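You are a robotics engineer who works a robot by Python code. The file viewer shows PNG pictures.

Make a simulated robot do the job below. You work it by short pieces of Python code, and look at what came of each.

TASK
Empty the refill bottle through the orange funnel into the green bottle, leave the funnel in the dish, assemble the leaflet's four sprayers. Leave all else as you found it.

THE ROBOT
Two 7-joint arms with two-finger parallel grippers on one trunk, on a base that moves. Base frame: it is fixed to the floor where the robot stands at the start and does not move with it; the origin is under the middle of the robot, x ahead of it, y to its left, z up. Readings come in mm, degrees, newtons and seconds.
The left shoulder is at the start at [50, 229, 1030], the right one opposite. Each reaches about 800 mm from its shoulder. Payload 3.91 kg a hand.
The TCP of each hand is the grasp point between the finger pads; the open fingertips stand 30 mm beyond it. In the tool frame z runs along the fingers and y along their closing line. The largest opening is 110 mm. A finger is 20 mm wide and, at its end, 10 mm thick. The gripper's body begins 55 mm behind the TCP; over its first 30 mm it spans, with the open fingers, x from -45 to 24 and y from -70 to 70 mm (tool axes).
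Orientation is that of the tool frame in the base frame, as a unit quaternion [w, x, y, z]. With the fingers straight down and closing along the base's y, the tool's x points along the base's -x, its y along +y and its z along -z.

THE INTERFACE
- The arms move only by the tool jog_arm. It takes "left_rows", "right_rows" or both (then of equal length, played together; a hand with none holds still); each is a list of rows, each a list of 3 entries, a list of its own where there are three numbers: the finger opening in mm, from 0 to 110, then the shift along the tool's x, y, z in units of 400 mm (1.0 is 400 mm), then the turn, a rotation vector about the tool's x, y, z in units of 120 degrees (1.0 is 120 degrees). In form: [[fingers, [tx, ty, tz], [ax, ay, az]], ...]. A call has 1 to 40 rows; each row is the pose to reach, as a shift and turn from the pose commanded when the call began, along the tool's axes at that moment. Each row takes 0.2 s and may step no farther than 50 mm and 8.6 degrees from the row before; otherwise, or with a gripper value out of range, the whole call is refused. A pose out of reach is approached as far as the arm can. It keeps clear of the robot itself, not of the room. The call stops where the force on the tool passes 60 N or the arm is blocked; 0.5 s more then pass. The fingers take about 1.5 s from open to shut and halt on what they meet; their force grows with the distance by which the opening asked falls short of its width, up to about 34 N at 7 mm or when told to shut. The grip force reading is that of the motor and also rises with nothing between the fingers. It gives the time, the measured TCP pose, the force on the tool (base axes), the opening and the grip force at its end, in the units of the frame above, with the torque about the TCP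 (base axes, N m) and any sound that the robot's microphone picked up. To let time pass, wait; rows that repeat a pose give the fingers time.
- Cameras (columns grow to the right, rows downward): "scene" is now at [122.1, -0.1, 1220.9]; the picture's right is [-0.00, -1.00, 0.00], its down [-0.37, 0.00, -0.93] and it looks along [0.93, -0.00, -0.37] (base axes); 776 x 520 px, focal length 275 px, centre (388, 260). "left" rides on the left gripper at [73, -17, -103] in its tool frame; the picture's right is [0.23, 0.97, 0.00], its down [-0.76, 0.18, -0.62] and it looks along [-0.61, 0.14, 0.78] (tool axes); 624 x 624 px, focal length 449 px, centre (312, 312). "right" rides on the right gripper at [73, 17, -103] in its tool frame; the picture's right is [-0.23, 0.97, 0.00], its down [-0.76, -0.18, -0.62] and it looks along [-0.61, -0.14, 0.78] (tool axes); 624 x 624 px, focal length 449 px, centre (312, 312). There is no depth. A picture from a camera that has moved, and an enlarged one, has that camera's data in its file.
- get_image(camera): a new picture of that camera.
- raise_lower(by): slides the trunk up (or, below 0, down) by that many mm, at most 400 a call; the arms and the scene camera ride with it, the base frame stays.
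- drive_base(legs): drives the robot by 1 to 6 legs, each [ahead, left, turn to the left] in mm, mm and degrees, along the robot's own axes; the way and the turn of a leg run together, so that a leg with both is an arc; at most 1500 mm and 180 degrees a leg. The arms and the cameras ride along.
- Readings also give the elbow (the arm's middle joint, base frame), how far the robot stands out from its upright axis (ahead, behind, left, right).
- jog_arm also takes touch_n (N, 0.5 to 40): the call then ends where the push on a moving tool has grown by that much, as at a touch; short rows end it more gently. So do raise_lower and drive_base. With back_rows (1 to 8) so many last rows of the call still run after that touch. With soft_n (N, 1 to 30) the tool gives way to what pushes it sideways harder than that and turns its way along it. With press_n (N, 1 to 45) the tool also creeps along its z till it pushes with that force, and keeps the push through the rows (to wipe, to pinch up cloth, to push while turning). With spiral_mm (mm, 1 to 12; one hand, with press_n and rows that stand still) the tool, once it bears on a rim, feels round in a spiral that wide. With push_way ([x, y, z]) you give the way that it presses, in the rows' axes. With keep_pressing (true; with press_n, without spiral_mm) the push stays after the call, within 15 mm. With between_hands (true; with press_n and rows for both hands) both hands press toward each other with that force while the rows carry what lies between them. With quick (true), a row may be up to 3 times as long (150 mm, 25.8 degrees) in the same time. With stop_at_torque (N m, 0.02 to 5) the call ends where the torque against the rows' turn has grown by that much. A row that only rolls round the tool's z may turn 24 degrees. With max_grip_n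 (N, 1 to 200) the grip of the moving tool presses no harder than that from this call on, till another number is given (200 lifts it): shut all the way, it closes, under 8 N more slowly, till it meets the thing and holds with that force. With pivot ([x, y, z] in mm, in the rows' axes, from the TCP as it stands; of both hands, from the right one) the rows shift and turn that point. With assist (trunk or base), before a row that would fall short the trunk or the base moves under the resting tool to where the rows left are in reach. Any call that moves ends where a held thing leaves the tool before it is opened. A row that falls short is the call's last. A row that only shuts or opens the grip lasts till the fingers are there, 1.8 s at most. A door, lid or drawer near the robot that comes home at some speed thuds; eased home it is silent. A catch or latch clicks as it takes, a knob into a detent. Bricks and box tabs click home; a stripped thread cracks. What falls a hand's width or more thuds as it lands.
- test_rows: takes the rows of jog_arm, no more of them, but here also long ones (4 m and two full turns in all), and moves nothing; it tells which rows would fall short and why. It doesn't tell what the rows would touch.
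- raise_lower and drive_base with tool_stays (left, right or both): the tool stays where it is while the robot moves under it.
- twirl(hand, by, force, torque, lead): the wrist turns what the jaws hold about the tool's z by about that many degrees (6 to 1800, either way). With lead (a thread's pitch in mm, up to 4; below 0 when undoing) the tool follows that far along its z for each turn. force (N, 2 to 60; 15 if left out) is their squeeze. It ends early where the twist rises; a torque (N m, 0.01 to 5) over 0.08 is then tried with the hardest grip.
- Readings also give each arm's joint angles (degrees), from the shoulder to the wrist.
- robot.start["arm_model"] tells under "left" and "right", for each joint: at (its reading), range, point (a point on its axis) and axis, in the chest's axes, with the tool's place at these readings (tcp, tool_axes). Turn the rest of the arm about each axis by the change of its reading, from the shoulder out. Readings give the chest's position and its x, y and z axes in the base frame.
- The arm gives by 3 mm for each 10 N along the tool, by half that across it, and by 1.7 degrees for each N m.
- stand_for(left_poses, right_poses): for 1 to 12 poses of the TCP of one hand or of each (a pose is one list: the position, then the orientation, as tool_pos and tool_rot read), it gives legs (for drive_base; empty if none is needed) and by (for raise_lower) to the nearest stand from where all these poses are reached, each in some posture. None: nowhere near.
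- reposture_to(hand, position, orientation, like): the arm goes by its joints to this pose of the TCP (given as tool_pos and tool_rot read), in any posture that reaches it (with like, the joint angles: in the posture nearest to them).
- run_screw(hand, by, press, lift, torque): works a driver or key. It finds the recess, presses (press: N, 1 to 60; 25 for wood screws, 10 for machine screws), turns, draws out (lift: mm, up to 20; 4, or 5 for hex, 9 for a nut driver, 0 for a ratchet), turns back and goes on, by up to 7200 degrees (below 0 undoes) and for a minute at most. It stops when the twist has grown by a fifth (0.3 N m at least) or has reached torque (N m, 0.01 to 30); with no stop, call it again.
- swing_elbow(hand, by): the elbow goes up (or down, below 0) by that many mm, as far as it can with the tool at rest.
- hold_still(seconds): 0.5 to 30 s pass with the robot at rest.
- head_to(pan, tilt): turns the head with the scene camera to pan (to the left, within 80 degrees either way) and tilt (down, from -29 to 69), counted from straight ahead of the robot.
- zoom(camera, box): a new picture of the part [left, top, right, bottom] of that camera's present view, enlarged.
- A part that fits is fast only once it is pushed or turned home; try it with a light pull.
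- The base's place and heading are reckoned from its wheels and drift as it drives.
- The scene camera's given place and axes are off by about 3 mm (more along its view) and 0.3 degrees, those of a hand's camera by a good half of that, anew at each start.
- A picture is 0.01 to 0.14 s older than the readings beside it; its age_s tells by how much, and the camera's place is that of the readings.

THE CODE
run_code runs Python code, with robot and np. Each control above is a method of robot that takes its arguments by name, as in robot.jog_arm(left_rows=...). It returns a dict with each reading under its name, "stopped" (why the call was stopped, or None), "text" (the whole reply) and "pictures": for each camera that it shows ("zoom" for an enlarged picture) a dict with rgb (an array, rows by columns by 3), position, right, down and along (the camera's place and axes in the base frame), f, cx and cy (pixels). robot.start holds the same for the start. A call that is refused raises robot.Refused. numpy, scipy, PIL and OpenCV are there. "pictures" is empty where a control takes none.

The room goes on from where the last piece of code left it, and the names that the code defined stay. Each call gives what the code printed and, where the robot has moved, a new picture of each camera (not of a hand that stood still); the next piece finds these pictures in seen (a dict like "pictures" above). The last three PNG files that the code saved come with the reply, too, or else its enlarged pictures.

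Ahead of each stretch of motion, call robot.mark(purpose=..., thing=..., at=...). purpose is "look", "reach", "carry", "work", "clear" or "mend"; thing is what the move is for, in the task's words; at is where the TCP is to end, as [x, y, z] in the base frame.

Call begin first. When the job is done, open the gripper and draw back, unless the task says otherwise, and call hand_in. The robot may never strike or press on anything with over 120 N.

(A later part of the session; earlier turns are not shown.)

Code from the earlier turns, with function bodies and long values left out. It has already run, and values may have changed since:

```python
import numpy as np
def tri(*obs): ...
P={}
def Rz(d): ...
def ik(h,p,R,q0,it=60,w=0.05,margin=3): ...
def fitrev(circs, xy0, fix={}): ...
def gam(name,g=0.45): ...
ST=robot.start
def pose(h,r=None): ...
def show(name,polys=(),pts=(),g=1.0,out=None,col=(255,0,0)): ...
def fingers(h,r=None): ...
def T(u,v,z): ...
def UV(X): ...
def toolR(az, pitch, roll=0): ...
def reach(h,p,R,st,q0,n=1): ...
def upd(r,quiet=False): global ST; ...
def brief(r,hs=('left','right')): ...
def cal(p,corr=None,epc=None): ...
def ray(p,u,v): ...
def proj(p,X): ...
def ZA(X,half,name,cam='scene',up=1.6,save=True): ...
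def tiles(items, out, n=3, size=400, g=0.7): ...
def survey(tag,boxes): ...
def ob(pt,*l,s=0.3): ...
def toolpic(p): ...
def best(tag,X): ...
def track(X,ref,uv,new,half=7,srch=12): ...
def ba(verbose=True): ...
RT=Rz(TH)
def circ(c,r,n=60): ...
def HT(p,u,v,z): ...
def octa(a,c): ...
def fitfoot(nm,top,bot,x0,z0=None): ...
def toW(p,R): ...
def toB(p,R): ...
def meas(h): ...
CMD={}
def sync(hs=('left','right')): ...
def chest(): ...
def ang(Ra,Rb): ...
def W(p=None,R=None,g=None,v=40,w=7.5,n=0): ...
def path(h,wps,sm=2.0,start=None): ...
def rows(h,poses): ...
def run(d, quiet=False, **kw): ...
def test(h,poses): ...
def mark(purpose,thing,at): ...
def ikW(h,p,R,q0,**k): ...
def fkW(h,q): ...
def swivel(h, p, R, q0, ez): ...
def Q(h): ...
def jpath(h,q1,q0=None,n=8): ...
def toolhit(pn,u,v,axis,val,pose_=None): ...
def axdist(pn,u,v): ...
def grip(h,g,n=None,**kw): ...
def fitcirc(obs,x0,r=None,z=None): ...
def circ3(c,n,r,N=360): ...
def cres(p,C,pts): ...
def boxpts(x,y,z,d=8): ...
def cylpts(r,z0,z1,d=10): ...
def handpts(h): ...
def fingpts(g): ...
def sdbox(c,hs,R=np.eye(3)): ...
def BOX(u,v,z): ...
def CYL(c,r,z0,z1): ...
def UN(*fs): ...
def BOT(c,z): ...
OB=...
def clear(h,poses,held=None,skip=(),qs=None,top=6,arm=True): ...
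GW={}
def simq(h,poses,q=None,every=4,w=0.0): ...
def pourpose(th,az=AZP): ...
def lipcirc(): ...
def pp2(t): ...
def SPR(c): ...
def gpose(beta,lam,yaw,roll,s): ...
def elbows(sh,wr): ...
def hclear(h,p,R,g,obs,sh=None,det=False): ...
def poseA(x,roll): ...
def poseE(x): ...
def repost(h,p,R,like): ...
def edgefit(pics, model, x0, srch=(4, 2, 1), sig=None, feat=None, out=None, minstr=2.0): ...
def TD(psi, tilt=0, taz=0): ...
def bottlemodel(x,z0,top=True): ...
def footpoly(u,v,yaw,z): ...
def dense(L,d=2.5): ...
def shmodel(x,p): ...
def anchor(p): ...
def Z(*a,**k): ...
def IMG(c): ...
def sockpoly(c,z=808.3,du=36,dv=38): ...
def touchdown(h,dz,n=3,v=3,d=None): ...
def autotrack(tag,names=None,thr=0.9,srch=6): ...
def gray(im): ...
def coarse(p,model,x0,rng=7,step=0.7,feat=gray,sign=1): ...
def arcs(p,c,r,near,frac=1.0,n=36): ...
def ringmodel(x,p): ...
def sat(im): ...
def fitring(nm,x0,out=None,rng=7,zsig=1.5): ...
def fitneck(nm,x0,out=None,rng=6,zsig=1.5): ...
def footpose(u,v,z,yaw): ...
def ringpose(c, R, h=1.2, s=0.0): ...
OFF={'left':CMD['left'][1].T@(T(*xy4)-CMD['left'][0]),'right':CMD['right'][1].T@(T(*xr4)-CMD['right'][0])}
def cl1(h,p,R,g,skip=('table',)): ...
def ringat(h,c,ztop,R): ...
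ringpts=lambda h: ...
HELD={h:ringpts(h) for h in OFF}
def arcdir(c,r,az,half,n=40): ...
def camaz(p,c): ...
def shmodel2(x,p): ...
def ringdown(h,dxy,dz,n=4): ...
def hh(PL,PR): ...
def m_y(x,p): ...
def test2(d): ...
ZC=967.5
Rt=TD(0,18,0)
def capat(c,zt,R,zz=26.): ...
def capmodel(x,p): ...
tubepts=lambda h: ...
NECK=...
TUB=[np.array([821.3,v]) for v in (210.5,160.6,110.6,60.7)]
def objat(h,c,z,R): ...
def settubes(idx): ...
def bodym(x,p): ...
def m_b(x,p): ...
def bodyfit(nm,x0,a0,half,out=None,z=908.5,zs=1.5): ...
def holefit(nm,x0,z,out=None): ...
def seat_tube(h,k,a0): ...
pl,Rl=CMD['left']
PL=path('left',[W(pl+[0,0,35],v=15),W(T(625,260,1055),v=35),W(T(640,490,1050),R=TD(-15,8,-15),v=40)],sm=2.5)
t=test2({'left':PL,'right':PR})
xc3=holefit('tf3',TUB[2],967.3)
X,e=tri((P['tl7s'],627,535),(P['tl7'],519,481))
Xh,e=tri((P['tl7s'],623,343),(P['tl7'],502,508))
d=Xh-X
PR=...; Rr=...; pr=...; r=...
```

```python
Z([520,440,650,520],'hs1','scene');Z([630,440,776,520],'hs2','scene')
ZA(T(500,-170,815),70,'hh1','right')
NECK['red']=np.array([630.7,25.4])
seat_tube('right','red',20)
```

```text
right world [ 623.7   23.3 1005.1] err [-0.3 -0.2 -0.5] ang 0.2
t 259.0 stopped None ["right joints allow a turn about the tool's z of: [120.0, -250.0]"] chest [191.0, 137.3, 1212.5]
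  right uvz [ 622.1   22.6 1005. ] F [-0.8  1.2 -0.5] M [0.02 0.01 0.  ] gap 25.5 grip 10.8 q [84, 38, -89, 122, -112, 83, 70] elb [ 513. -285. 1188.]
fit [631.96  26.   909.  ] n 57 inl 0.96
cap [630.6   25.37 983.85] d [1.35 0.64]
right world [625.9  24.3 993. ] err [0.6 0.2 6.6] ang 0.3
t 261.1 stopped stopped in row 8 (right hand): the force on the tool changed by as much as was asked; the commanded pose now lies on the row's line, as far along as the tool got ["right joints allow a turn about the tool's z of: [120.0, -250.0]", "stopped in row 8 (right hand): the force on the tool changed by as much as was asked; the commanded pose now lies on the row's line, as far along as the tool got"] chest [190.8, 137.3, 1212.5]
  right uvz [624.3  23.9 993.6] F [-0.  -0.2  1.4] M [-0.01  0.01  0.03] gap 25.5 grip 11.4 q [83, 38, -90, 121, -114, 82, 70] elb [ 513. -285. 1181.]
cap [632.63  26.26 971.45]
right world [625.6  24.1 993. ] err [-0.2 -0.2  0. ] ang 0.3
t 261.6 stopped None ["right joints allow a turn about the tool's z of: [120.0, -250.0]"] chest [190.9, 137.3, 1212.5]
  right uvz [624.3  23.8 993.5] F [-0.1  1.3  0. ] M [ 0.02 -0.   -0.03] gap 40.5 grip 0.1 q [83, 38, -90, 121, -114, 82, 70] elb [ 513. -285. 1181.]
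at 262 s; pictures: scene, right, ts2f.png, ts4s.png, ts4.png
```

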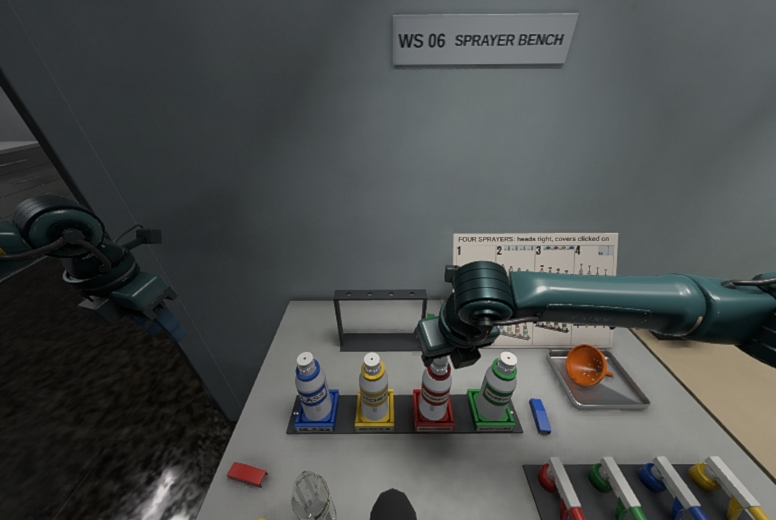

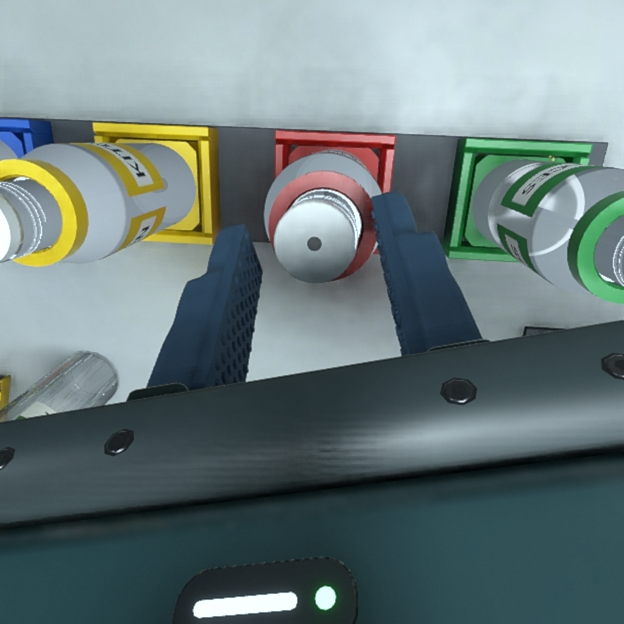

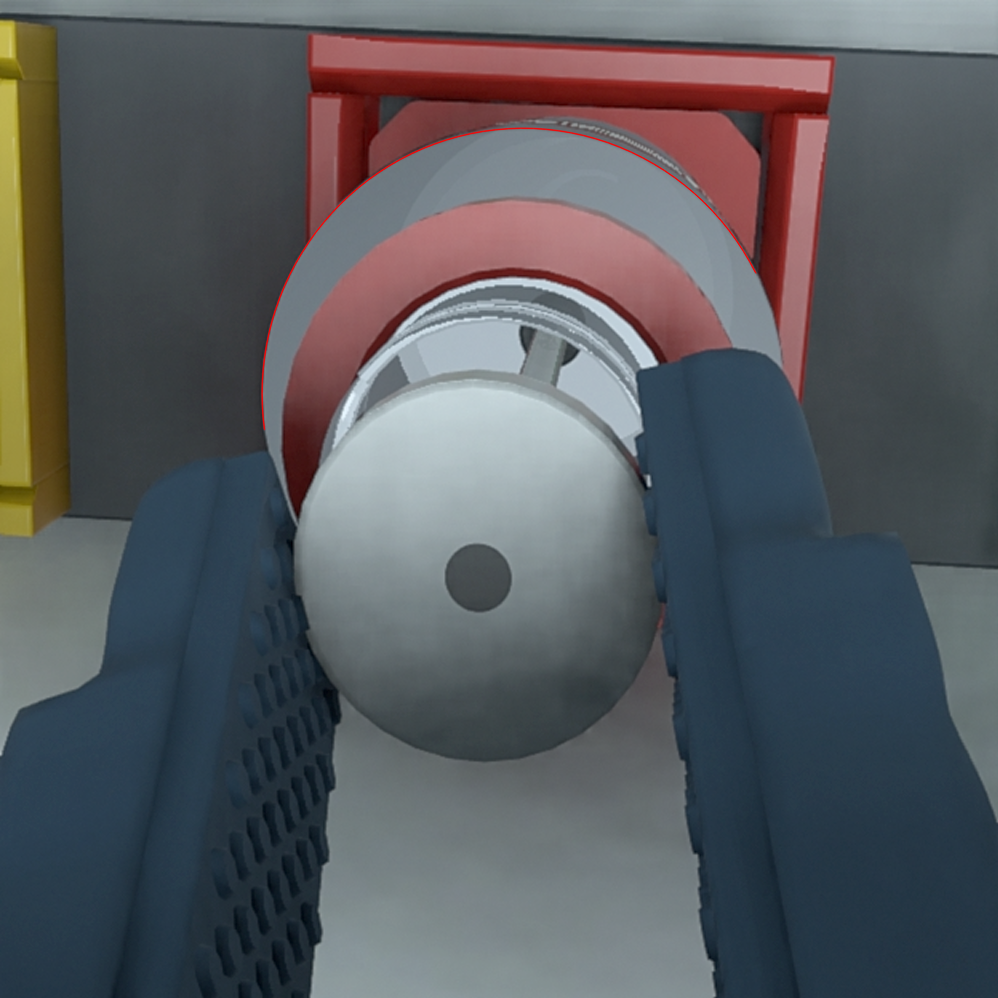

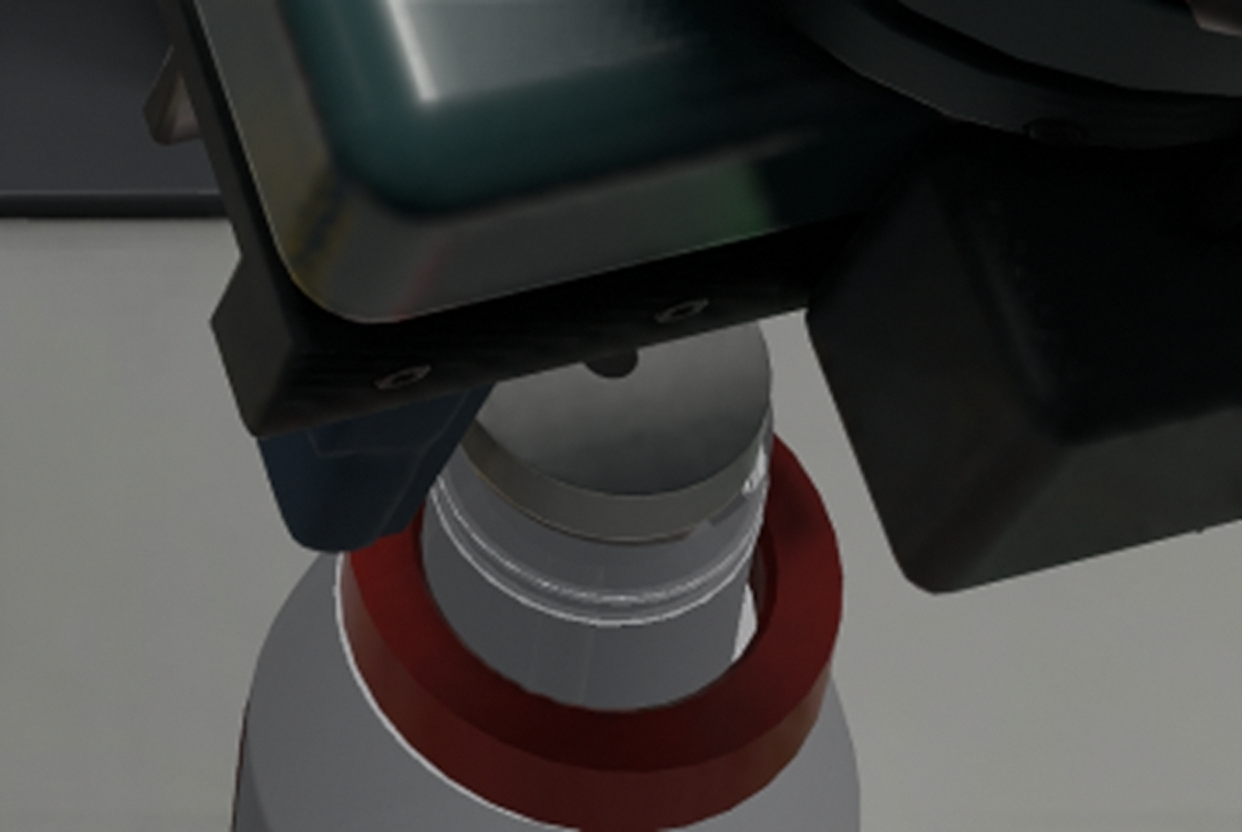

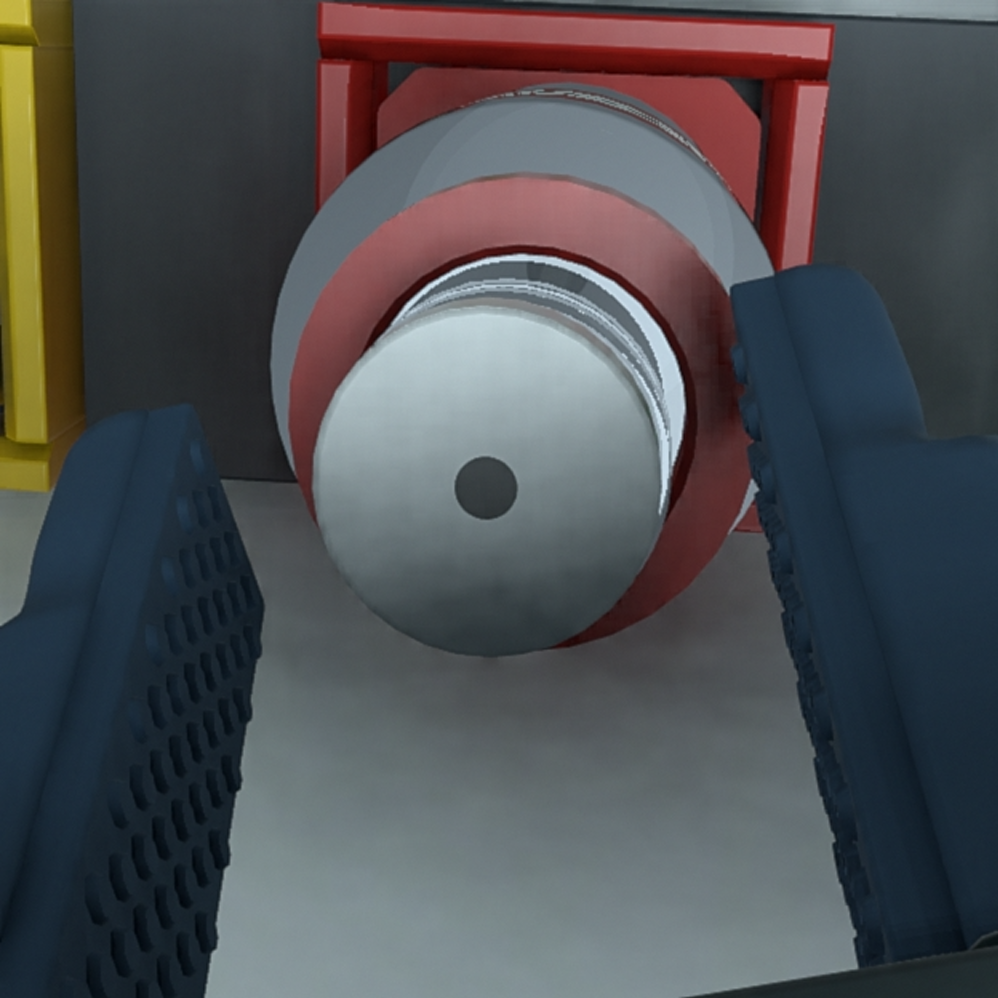

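View /workdir/runs/start0/hs1.png

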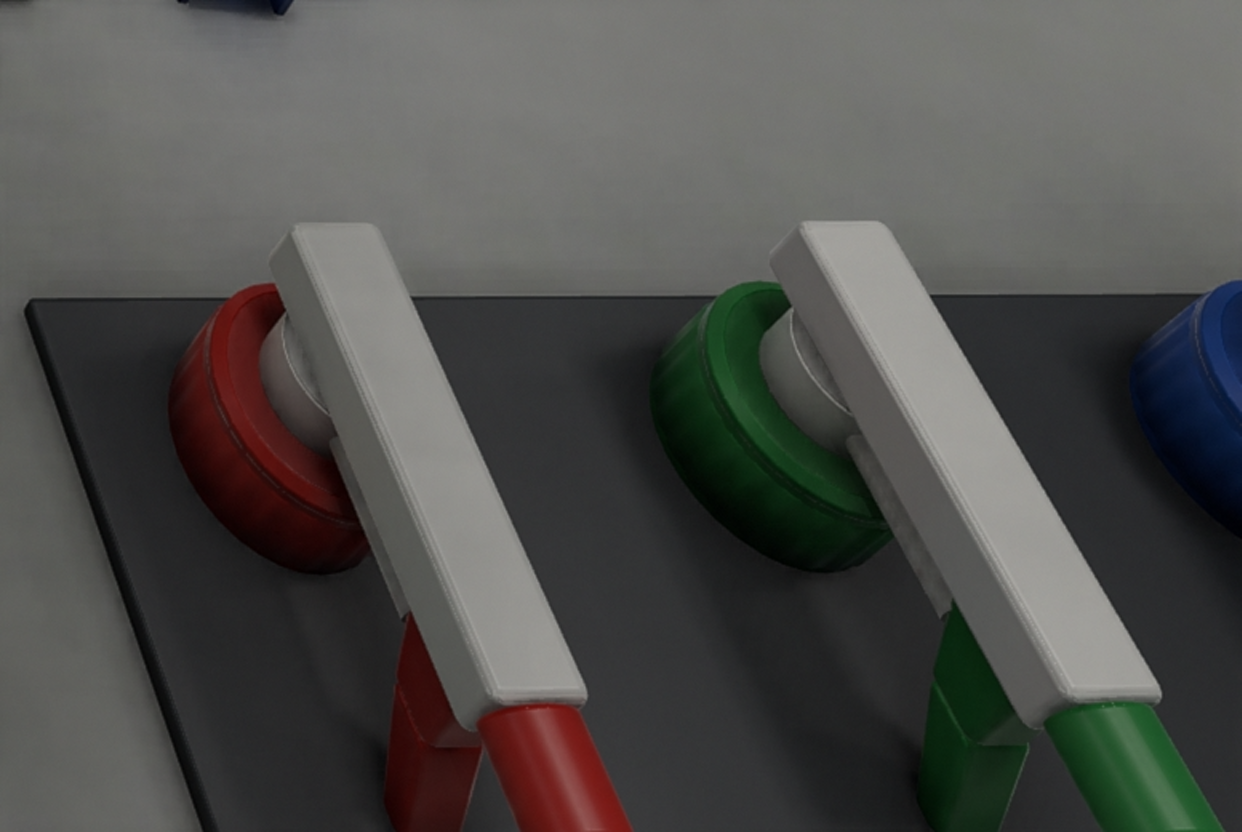

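View /workdir/runs/start0/hs2.png

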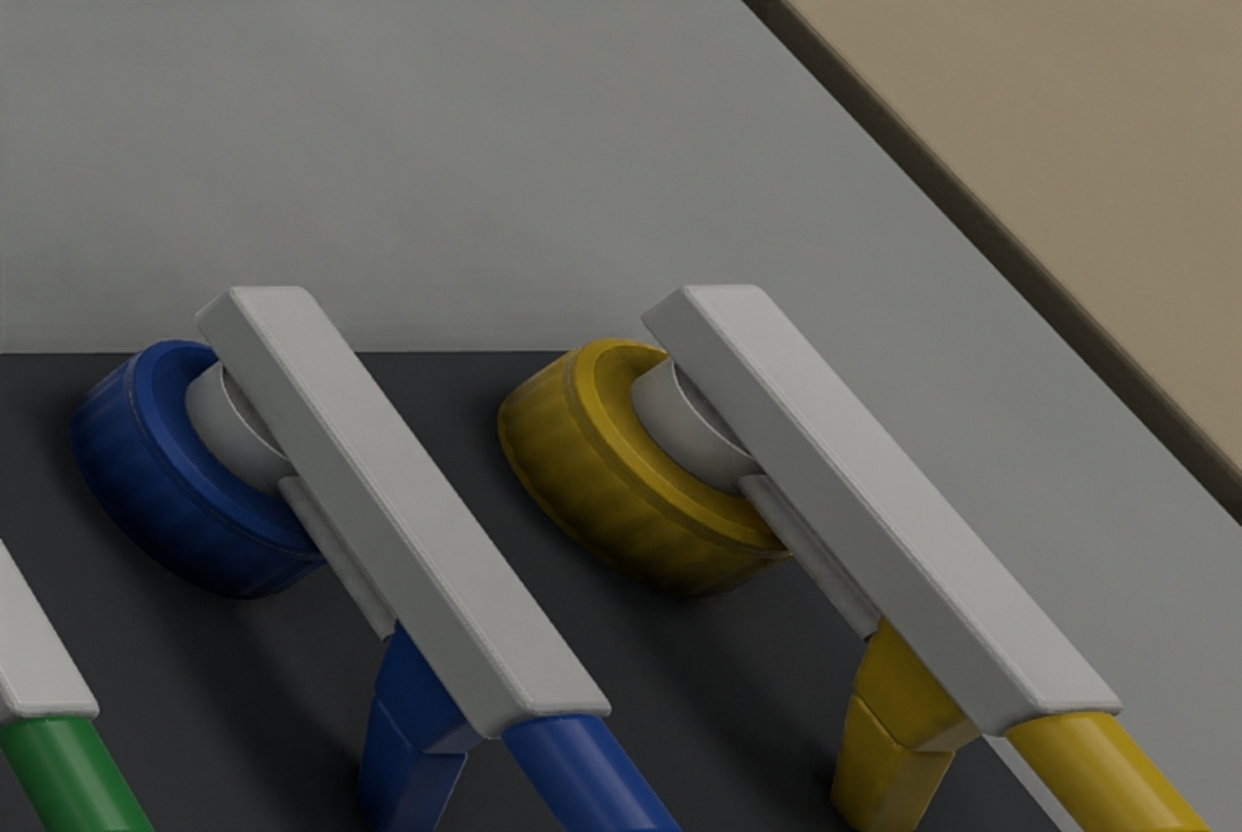

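View /workdir/runs/start0/hr.png

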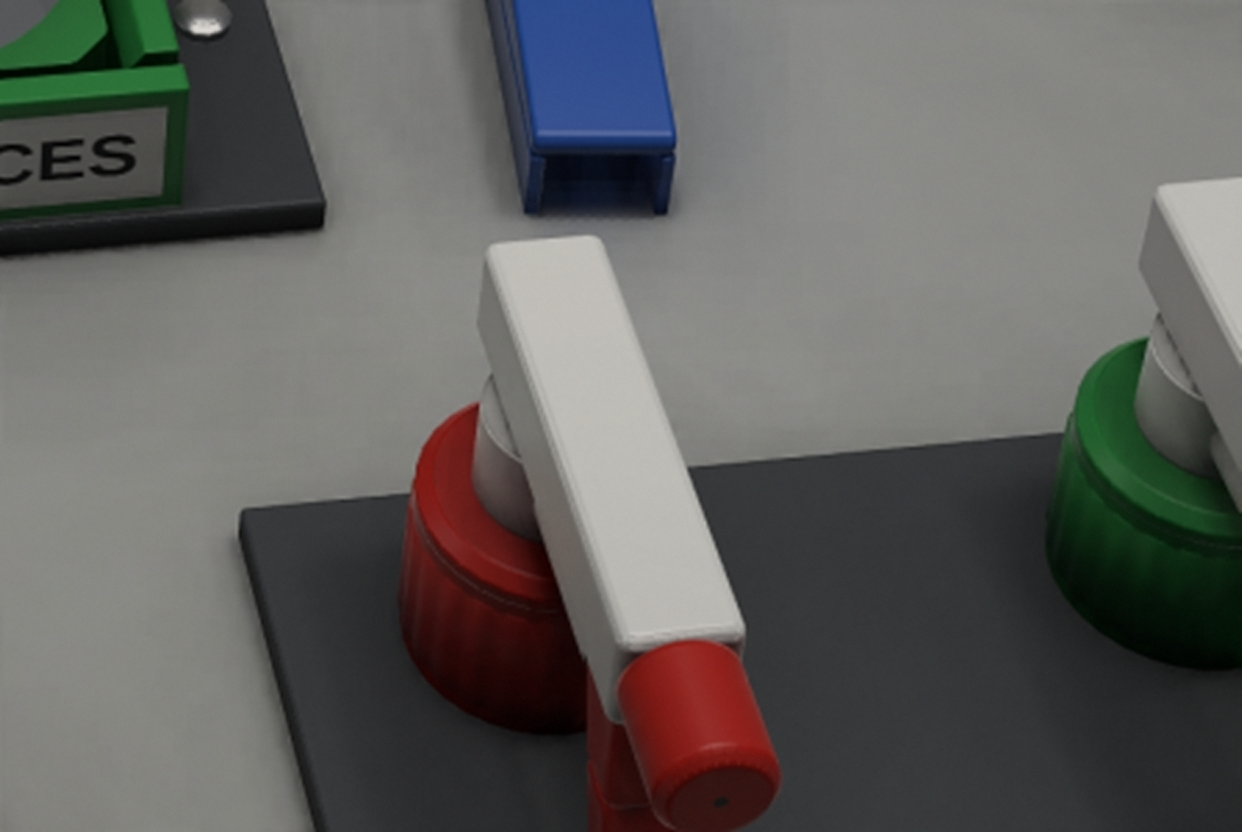

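View /workdir/runs/start0/hy.png

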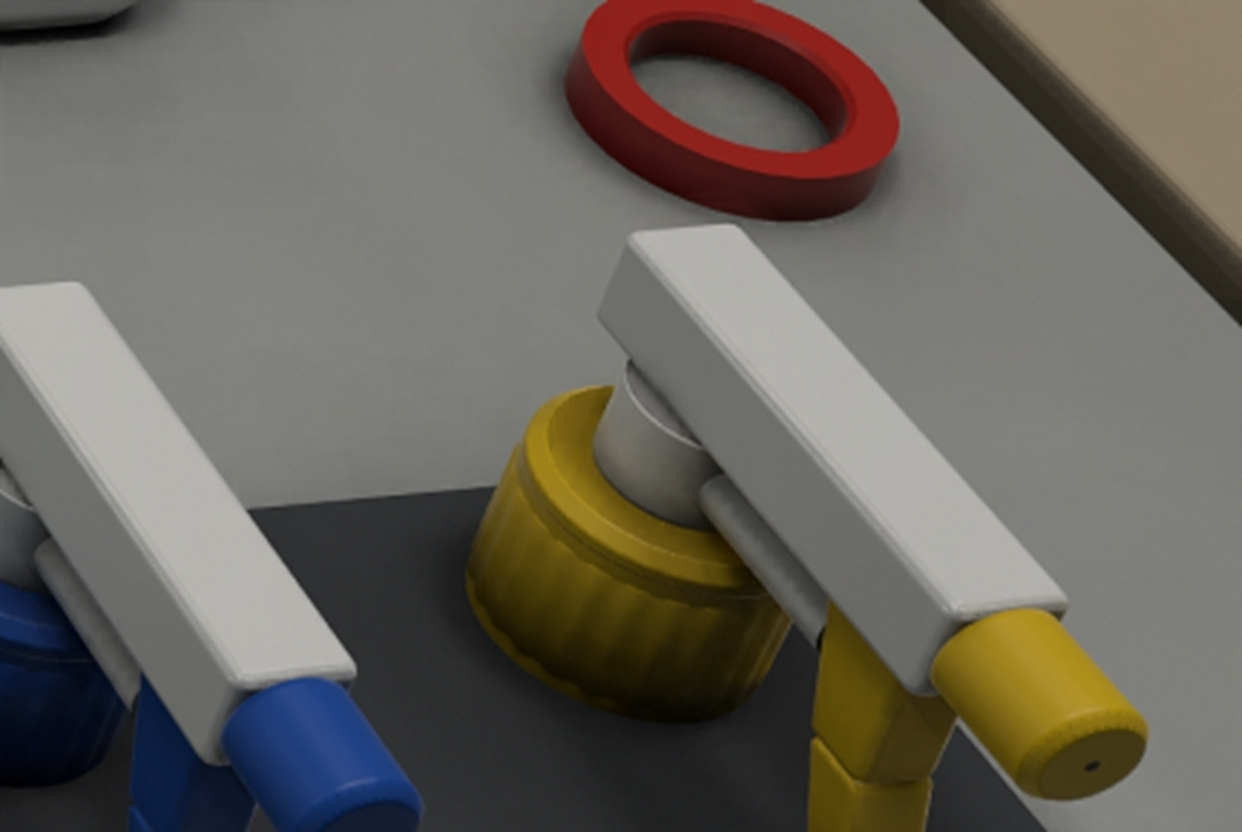

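```python
for nm,a,b,A,B in (('red','hr','hs1',[(487,245),(600,238),(620,645),(745,635)],[(295,226),(376,224),(497,698),(587,698)]),('yellow','hy','hs2',[(628,236),(738,226),(950,612),(1066,603)],[(683,288),(757,286),(1037,712),(1122,710)])):
    for x,y in zip(A,B):
        X,e=tri((P[a],*x),(P[b],*y));print(nm,UV(X).round(1),e)
for nm,b,B in (('red','hs1',[(295,226),(376,224),(497,698),(587,698)]),('green','hs1',[(802,223),(883,222),(1065,700),(1161,700)]),('blue','hs2',[(230,289),(303,288),(527,714),(610,713)]),('yellow','hs2',[(683,288),(757,286),(1037,712),(1122,710)])):
    print(nm,[HT(b,*y,841).round(1)[:2] for y in B])
show('hh1',out='hh1')
```

```text
red [ 527.2 -156.   842.8] [0.24, 0.24]
red [ 528.  -171.3  841.4] [0.18, 0.18]
red [ 462.9 -155.8  842.9] [0.43, 0.43]
red [ 463.3 -170.9  841.7] [0.06, 0.06]
yellow [ 526.9 -425.2  842.4] [0.22, 0.22]
yellow [ 527.4 -440.9  841.8] [0.12, 0.12]
yellow [ 461.8 -423.5  843.7] [0.09, 0.09]
yellow [ 462.1 -438.9  843.1] [0.13, 0.13]
red [array([ 528. , -157.2]), array([ 528.3, -171.7]), array([ 463.5, -157.2]), array([ 463.5, -171.3])]
green [array([ 528. , -247.3]), array([ 528.1, -261.7]), array([ 462.9, -246. ]), array([ 462.9, -261.1])]
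blue [array([ 527.7, -337. ]), array([ 527.8, -351.6]), array([ 462.6, -336.4]), array([ 462.7, -351.1])]
yellow [array([ 527.5, -427. ]), array([ 527.7, -442. ]), array([ 462.5, -426.1]), array([ 462.7, -441.3])]
at 262 s; pictures: hh1.png
```

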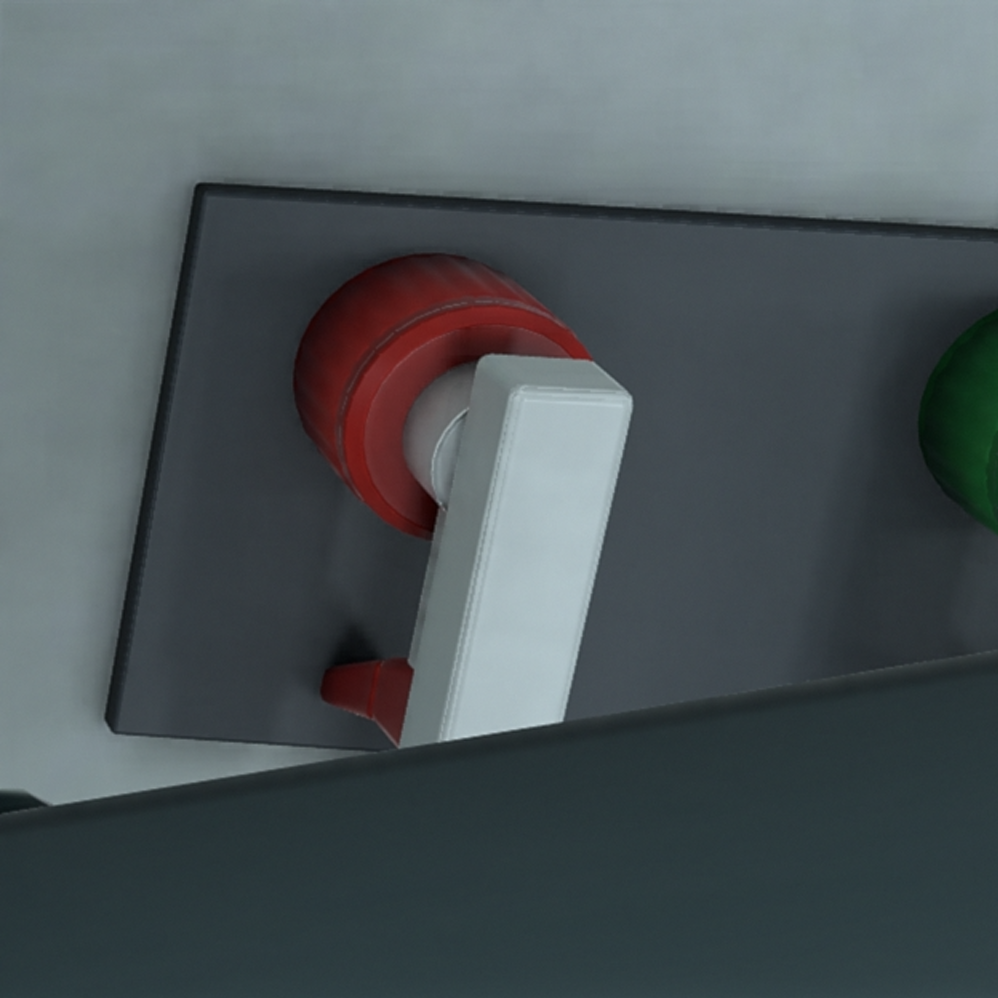

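```python
def colm(x,p):
    c=T(x[0],x[1],x[3]);az=camaz(p,c)
    return [arcdir(c,x[2],az,65,30)]
for nm in ('hs1','hr','hh1'):
    print(nm,UV(cal(P[nm])['position']).round(0))
def ovl(nm,u,v,r,zs,out,extra=()):
    show(nm,[circ(T(u,v,z),r) for z in zs]+list(extra),out=out,g=0.7,col=(0,255,255))
x=edgefit([P['hs1'],P['hh1']],colm,[514,-163.5,19,783.5],srch=(3,1.5,0.7),sig=[20,20,5,2],out=['c1','c2'])
for nm in ('hs1','hh1','hr'): ovl(nm,x[0],x[1],x[2],[x[3],x[3]+26],'o'+nm,[circ(T(x[0],x[1],z),10) for z in (x[3]+29,x[3]+42)])
```

```text
hs1 [ 328.  117. 1380.]
hr [ 120.  -13. 1280.]
hh1 [ 663.   17. 1285.]
fit [ 515.25 -168.22   18.05  775.6 ] n 41 inl 0.88
at 262 s; pictures: ohs1.png, ohh1.png, ohr.png
```

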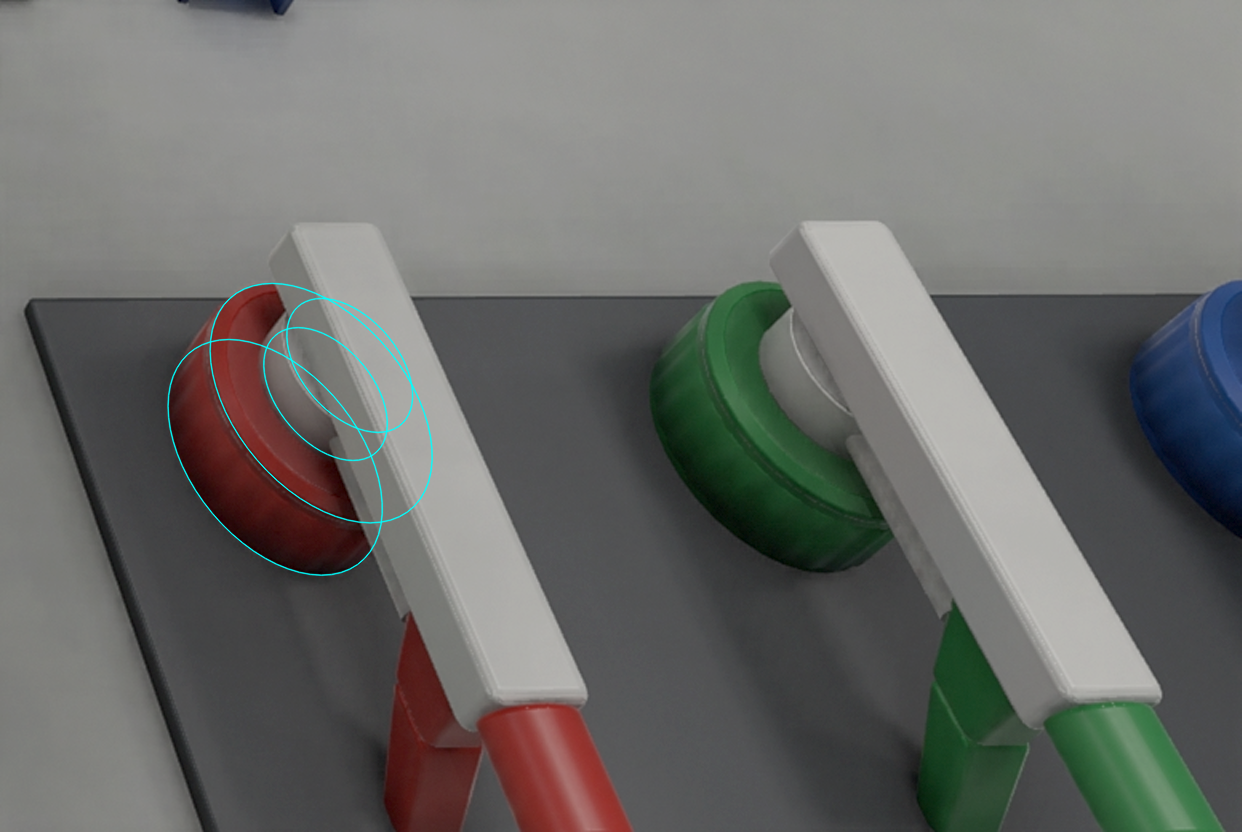

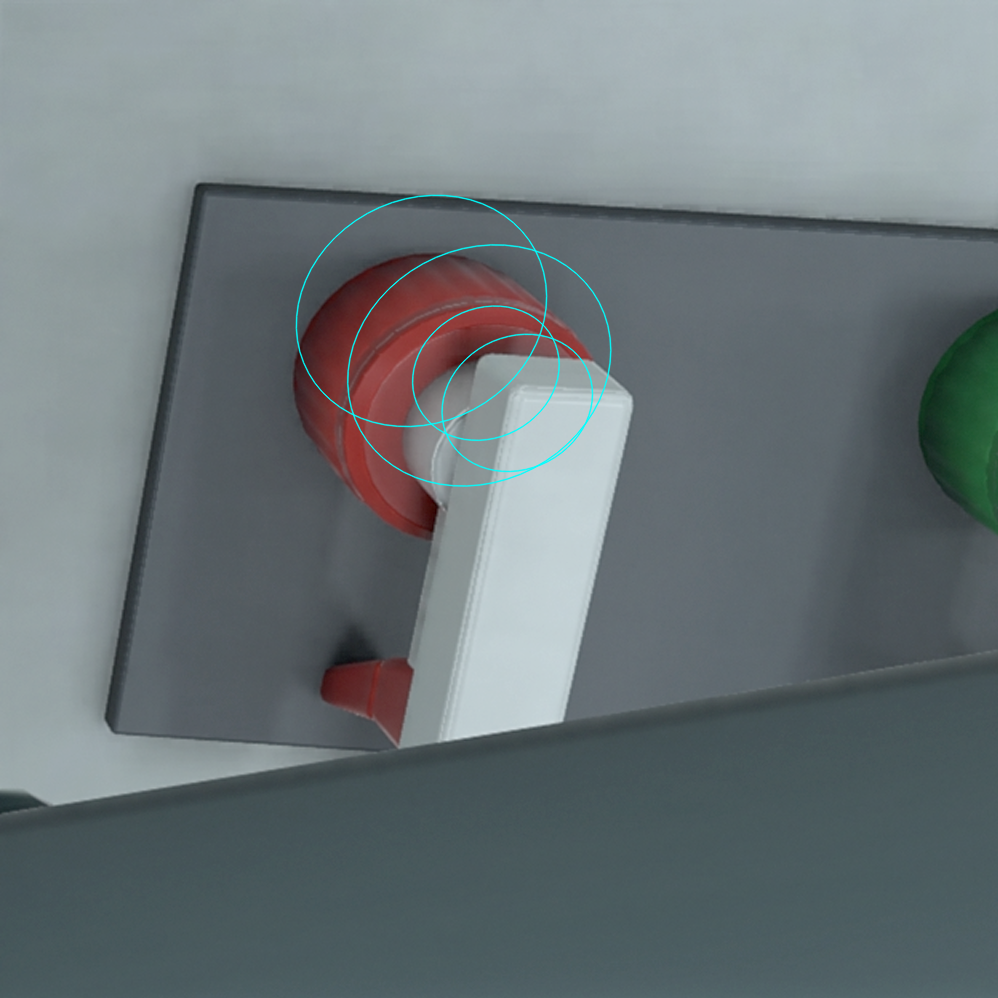

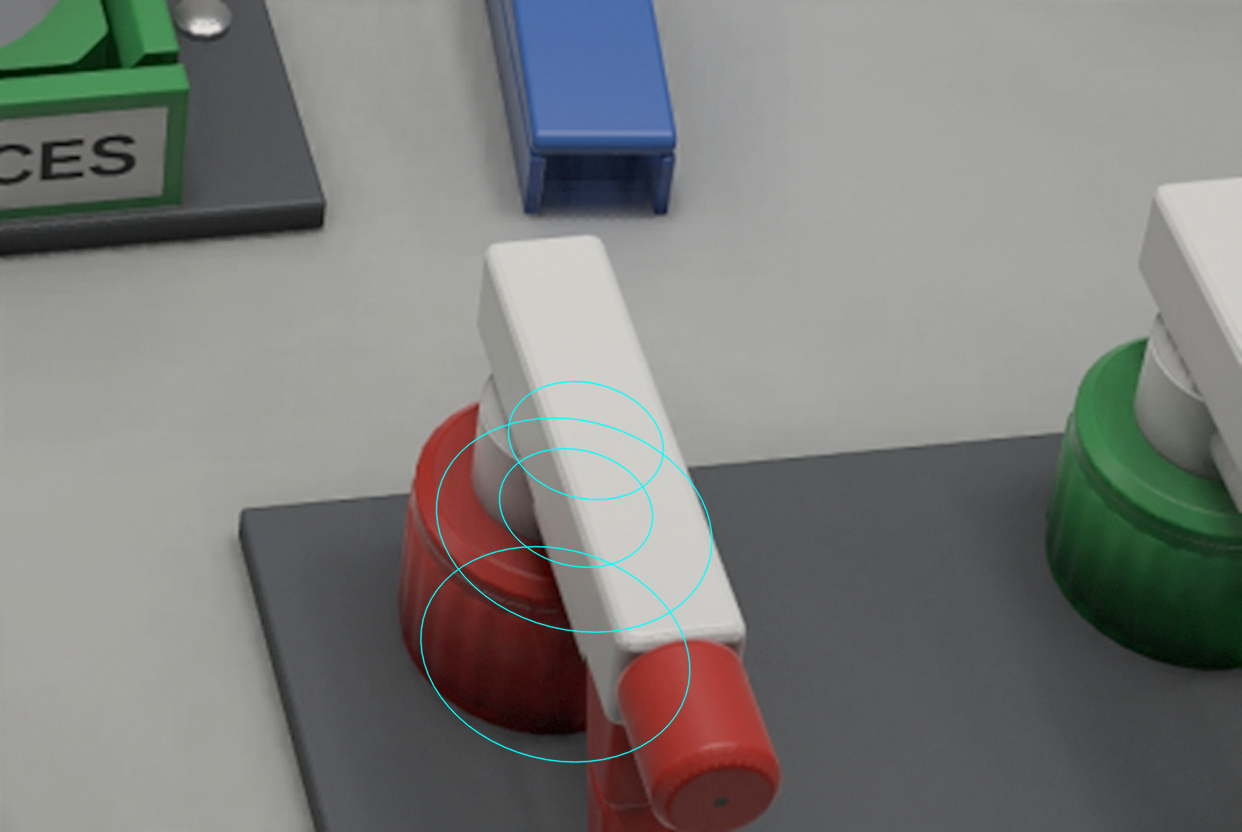

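```python
x=edgefit([P['hs1'],P['hr']],colm,[512,-163.8,17.8,783.5],srch=(1.5,0.7),sig=[20,20,5,0.5],minstr=1)
x2=edgefit([P['hh1']],colm,[510,-163.8,17.8,783.5],srch=(2,1.2,0.7),sig=[20,20,5,0.1],minstr=1)
def headlines(u,v,zb,az=180):
    c=T(u,v,zb);A=RT@Rz(az);L=[circ(c,17.9),circ(c+[0,0,25],17.9),circ(c+[0,0,28],10),circ(c+[0,0,42],10)]
    for z in (42.5,58.5): L.append(np.array([[-16,-8,z],[50,-8,z],[50,8,z],[-16,8,z],[-16,-8,z]])@A.T+c)
    return L
for nm,xx in (('hs1',x),('hh1',x2),('hr',x)): show(nm,headlines(xx[0],xx[1],xx[3]),out='o'+nm,g=0.7,col=(0,255,255))
```

```text
fit [ 512.34 -163.74   17.66  784.76] n 52 inl 0.98
fit [ 508.84 -166.45   17.84  783.5 ] n 29 inl 1.00
at 262 s; pictures: ohs1.png, ohh1.png, ohr.png
```

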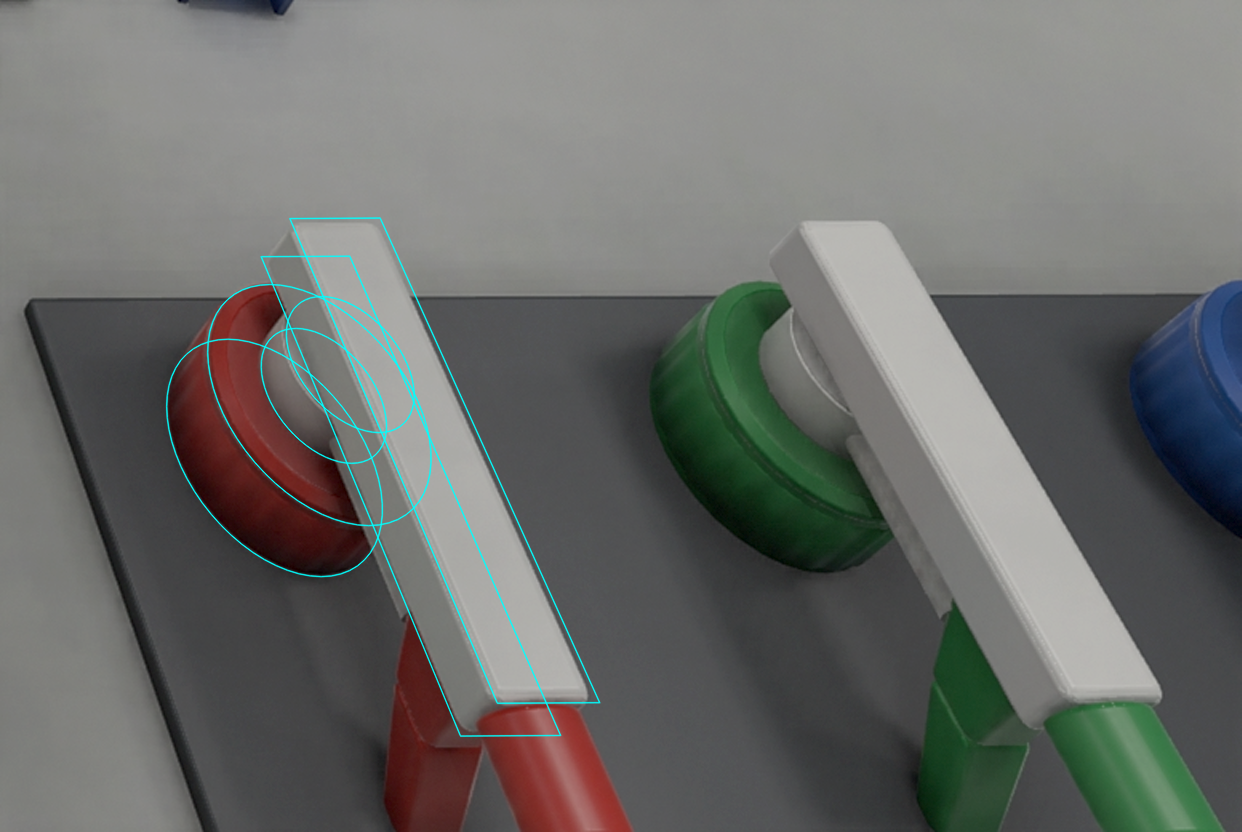

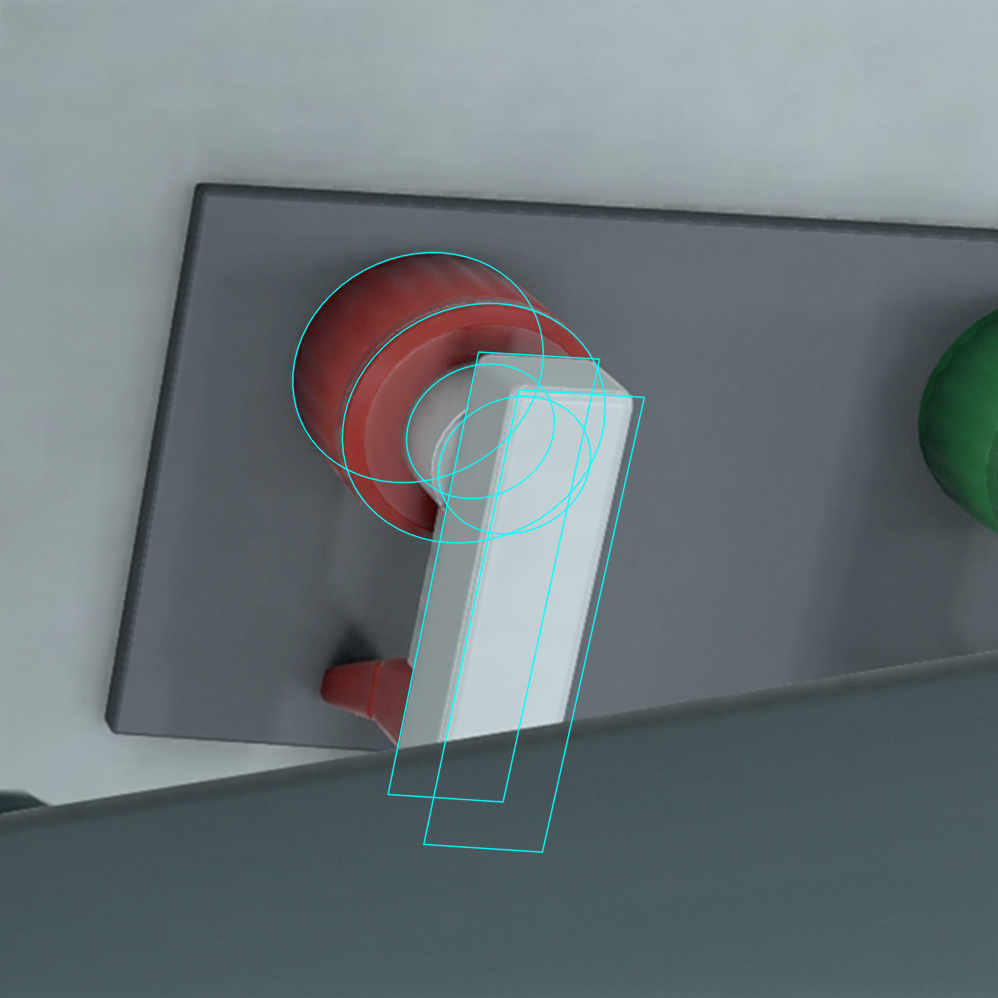

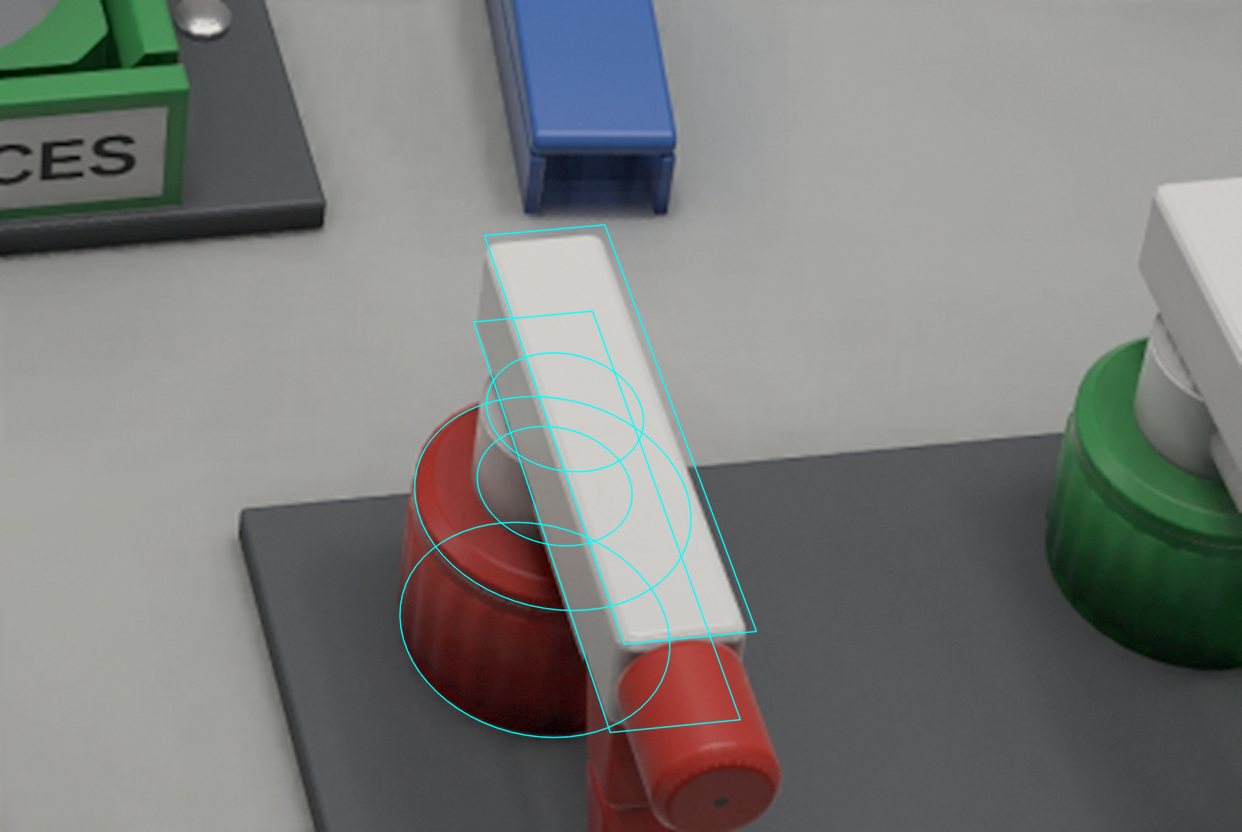

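```python
HEAD={'red':np.array([511,-164.5]),'green':np.array([511,-254.]),'blue':np.array([511,-344.]),'yellow':np.array([511,-434.])}
ZM=784.
def HEADOB(c,zb): return UN(CYL(c,18,zb,zb+28),CYL(c,10,zb,zb+44),BOX((c[0]-66,c[0]+16),(c[1]-8,c[1]+8),(zb+43,zb+58)),BOX((c[0]-48,c[0]-30),(c[1]-6,c[1]+6),(zb,zb+44)))
OB.pop('heads',None);OB.pop('tubes',None)
for k,c in HEAD.items(): OB['h'+k]=HEADOB(c,ZM)
pr,Rr=CMD['right']
Rh=TD(0);ph=T(*HEAD['red'],859)
PR=path('right',[W(pr+[0,0,38],v=16),W(T(545,-130,1030),R=TD(3,3,3),v=35),W(ph+[0,0,38],R=Rh,g=36,v=30)],sm=2.5)
print(len(PR));clear('right',PR,skip=('table',));t=test('right',PR)
# range test over the red and blue necks
for k in ('red','blue','green'):
    pn=T(*NECK[k],1025)
    pp=path('right',[W(pr+[0,0,60]),W(pn,R=TD(30)),W(R=TD(130),w=20),W(R=TD(230),w=20),W(R=TD(245),w=20)],sm=1)
    q=simq('right',pp,every=100);test('right',pp)
    pp=path('right',[W(pr+[0,0,60]),W(pn,R=TD(0)),W(R=TD(-95),w=8)],sm=1)
    q=simq('right',pp,every=100);test('right',pp)
```

```text
15
clear: [(5, 'fing-red', 0), (27, 'fing-hred', 14), (40, 'fing-green', 5), (59, 'fing-hgreen', 14), (63, 'hand-green', 14), (73, 'fing-yellow', 0)] q end [  70.   74.  -97.  131. -112.   74.   60.]
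test: every row is in reach
0 [ 626.   24. 1012.] [  85.   38.  -88.  121. -111.   84.   69.] elb [ 513. -287. 1190.] e 0 0
16 [ 631.   25. 1025.] [  89.   32.  -88.  106.  -91.   91. -169.] elb [ 531. -258. 1208.] e 0 2
test: right hand would fall short: row 14, 15, 16 (row 14: joint 3, 7 at its end (1 is at the shoulder); short by 2.0 mm and 52.0 degrees; another posture of the arm reaches the last pose; with assist the robot looks for a place from which the rows are in reach)
0 [ 626.   24. 1012.] [  85.   38.  -88.  121. -111.   84.   69.] elb [ 513. -287. 1190.] e 0 0
17 [ 631.   25. 1025.] [ 85.  31. -84. 106. -93.  94. 169.] elb [ 531. -257. 1193.] e 0 0
test: every row is in reach
0 [ 626.   24. 1012.] [  85.   38.  -88.  121. -111.   84.   69.] elb [ 513. -287. 1190.] e 0 0
19 [ 632.  265. 1025.] [  89.  -13.  -89.   66.  -91.   91. -166.] elb [ 555.  -25. 1210.] e 0 0
test: right hand would fall short: row 17, 18, 19, 20 (row 17: joint 2, 6, 7 at its end (1 is at the shoulder); short by 1.0 mm and 63.0 degrees; another posture of the arm reaches the last pose; with assist the robot looks for a place from which the rows are in reach)
0 [ 626.   24. 1012.] [  85.   38.  -88.  121. -111.   84.   69.] elb [ 513. -287. 1190.] e 0 0
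20 [ 632.  265. 1025.] [  82.  -13.  -80.   66. -102.   98.  169.] elb [ 552.  -22. 1177.] e 0 4
test: every row is in reach
0 [ 626.   24. 1012.] [  85.   38.  -88.  121. -111.   84.   69.] elb [ 513. -287. 1190.] e 0 0
16 [ 630.  -95. 1025.] [  89.   52.  -88.  112.  -90.   91. -169.] elb [ 463. -345. 1210.] e 0 16
test: right hand would fall short: row 14, 15, 16, 17 (row 14: joint 6, 7 at its end (1 is at the shoulder); short by 1.0 mm and 50.0 degrees; another posture of the arm reaches the last pose; with assist the robot looks for a place from which the rows are in reach)
0 [ 626.   24. 1012.] [  85.   38.  -88.  121. -111.   84.   69.] elb [ 513. -287. 1190.] e 0 0
17 [ 630.  -95. 1025.] [ 86.  52. -85. 112. -91.  93. 155.] elb [ 463. -344. 1200.] e 0 0
test: every row is in reach
at 262 s; pictures: scene
```

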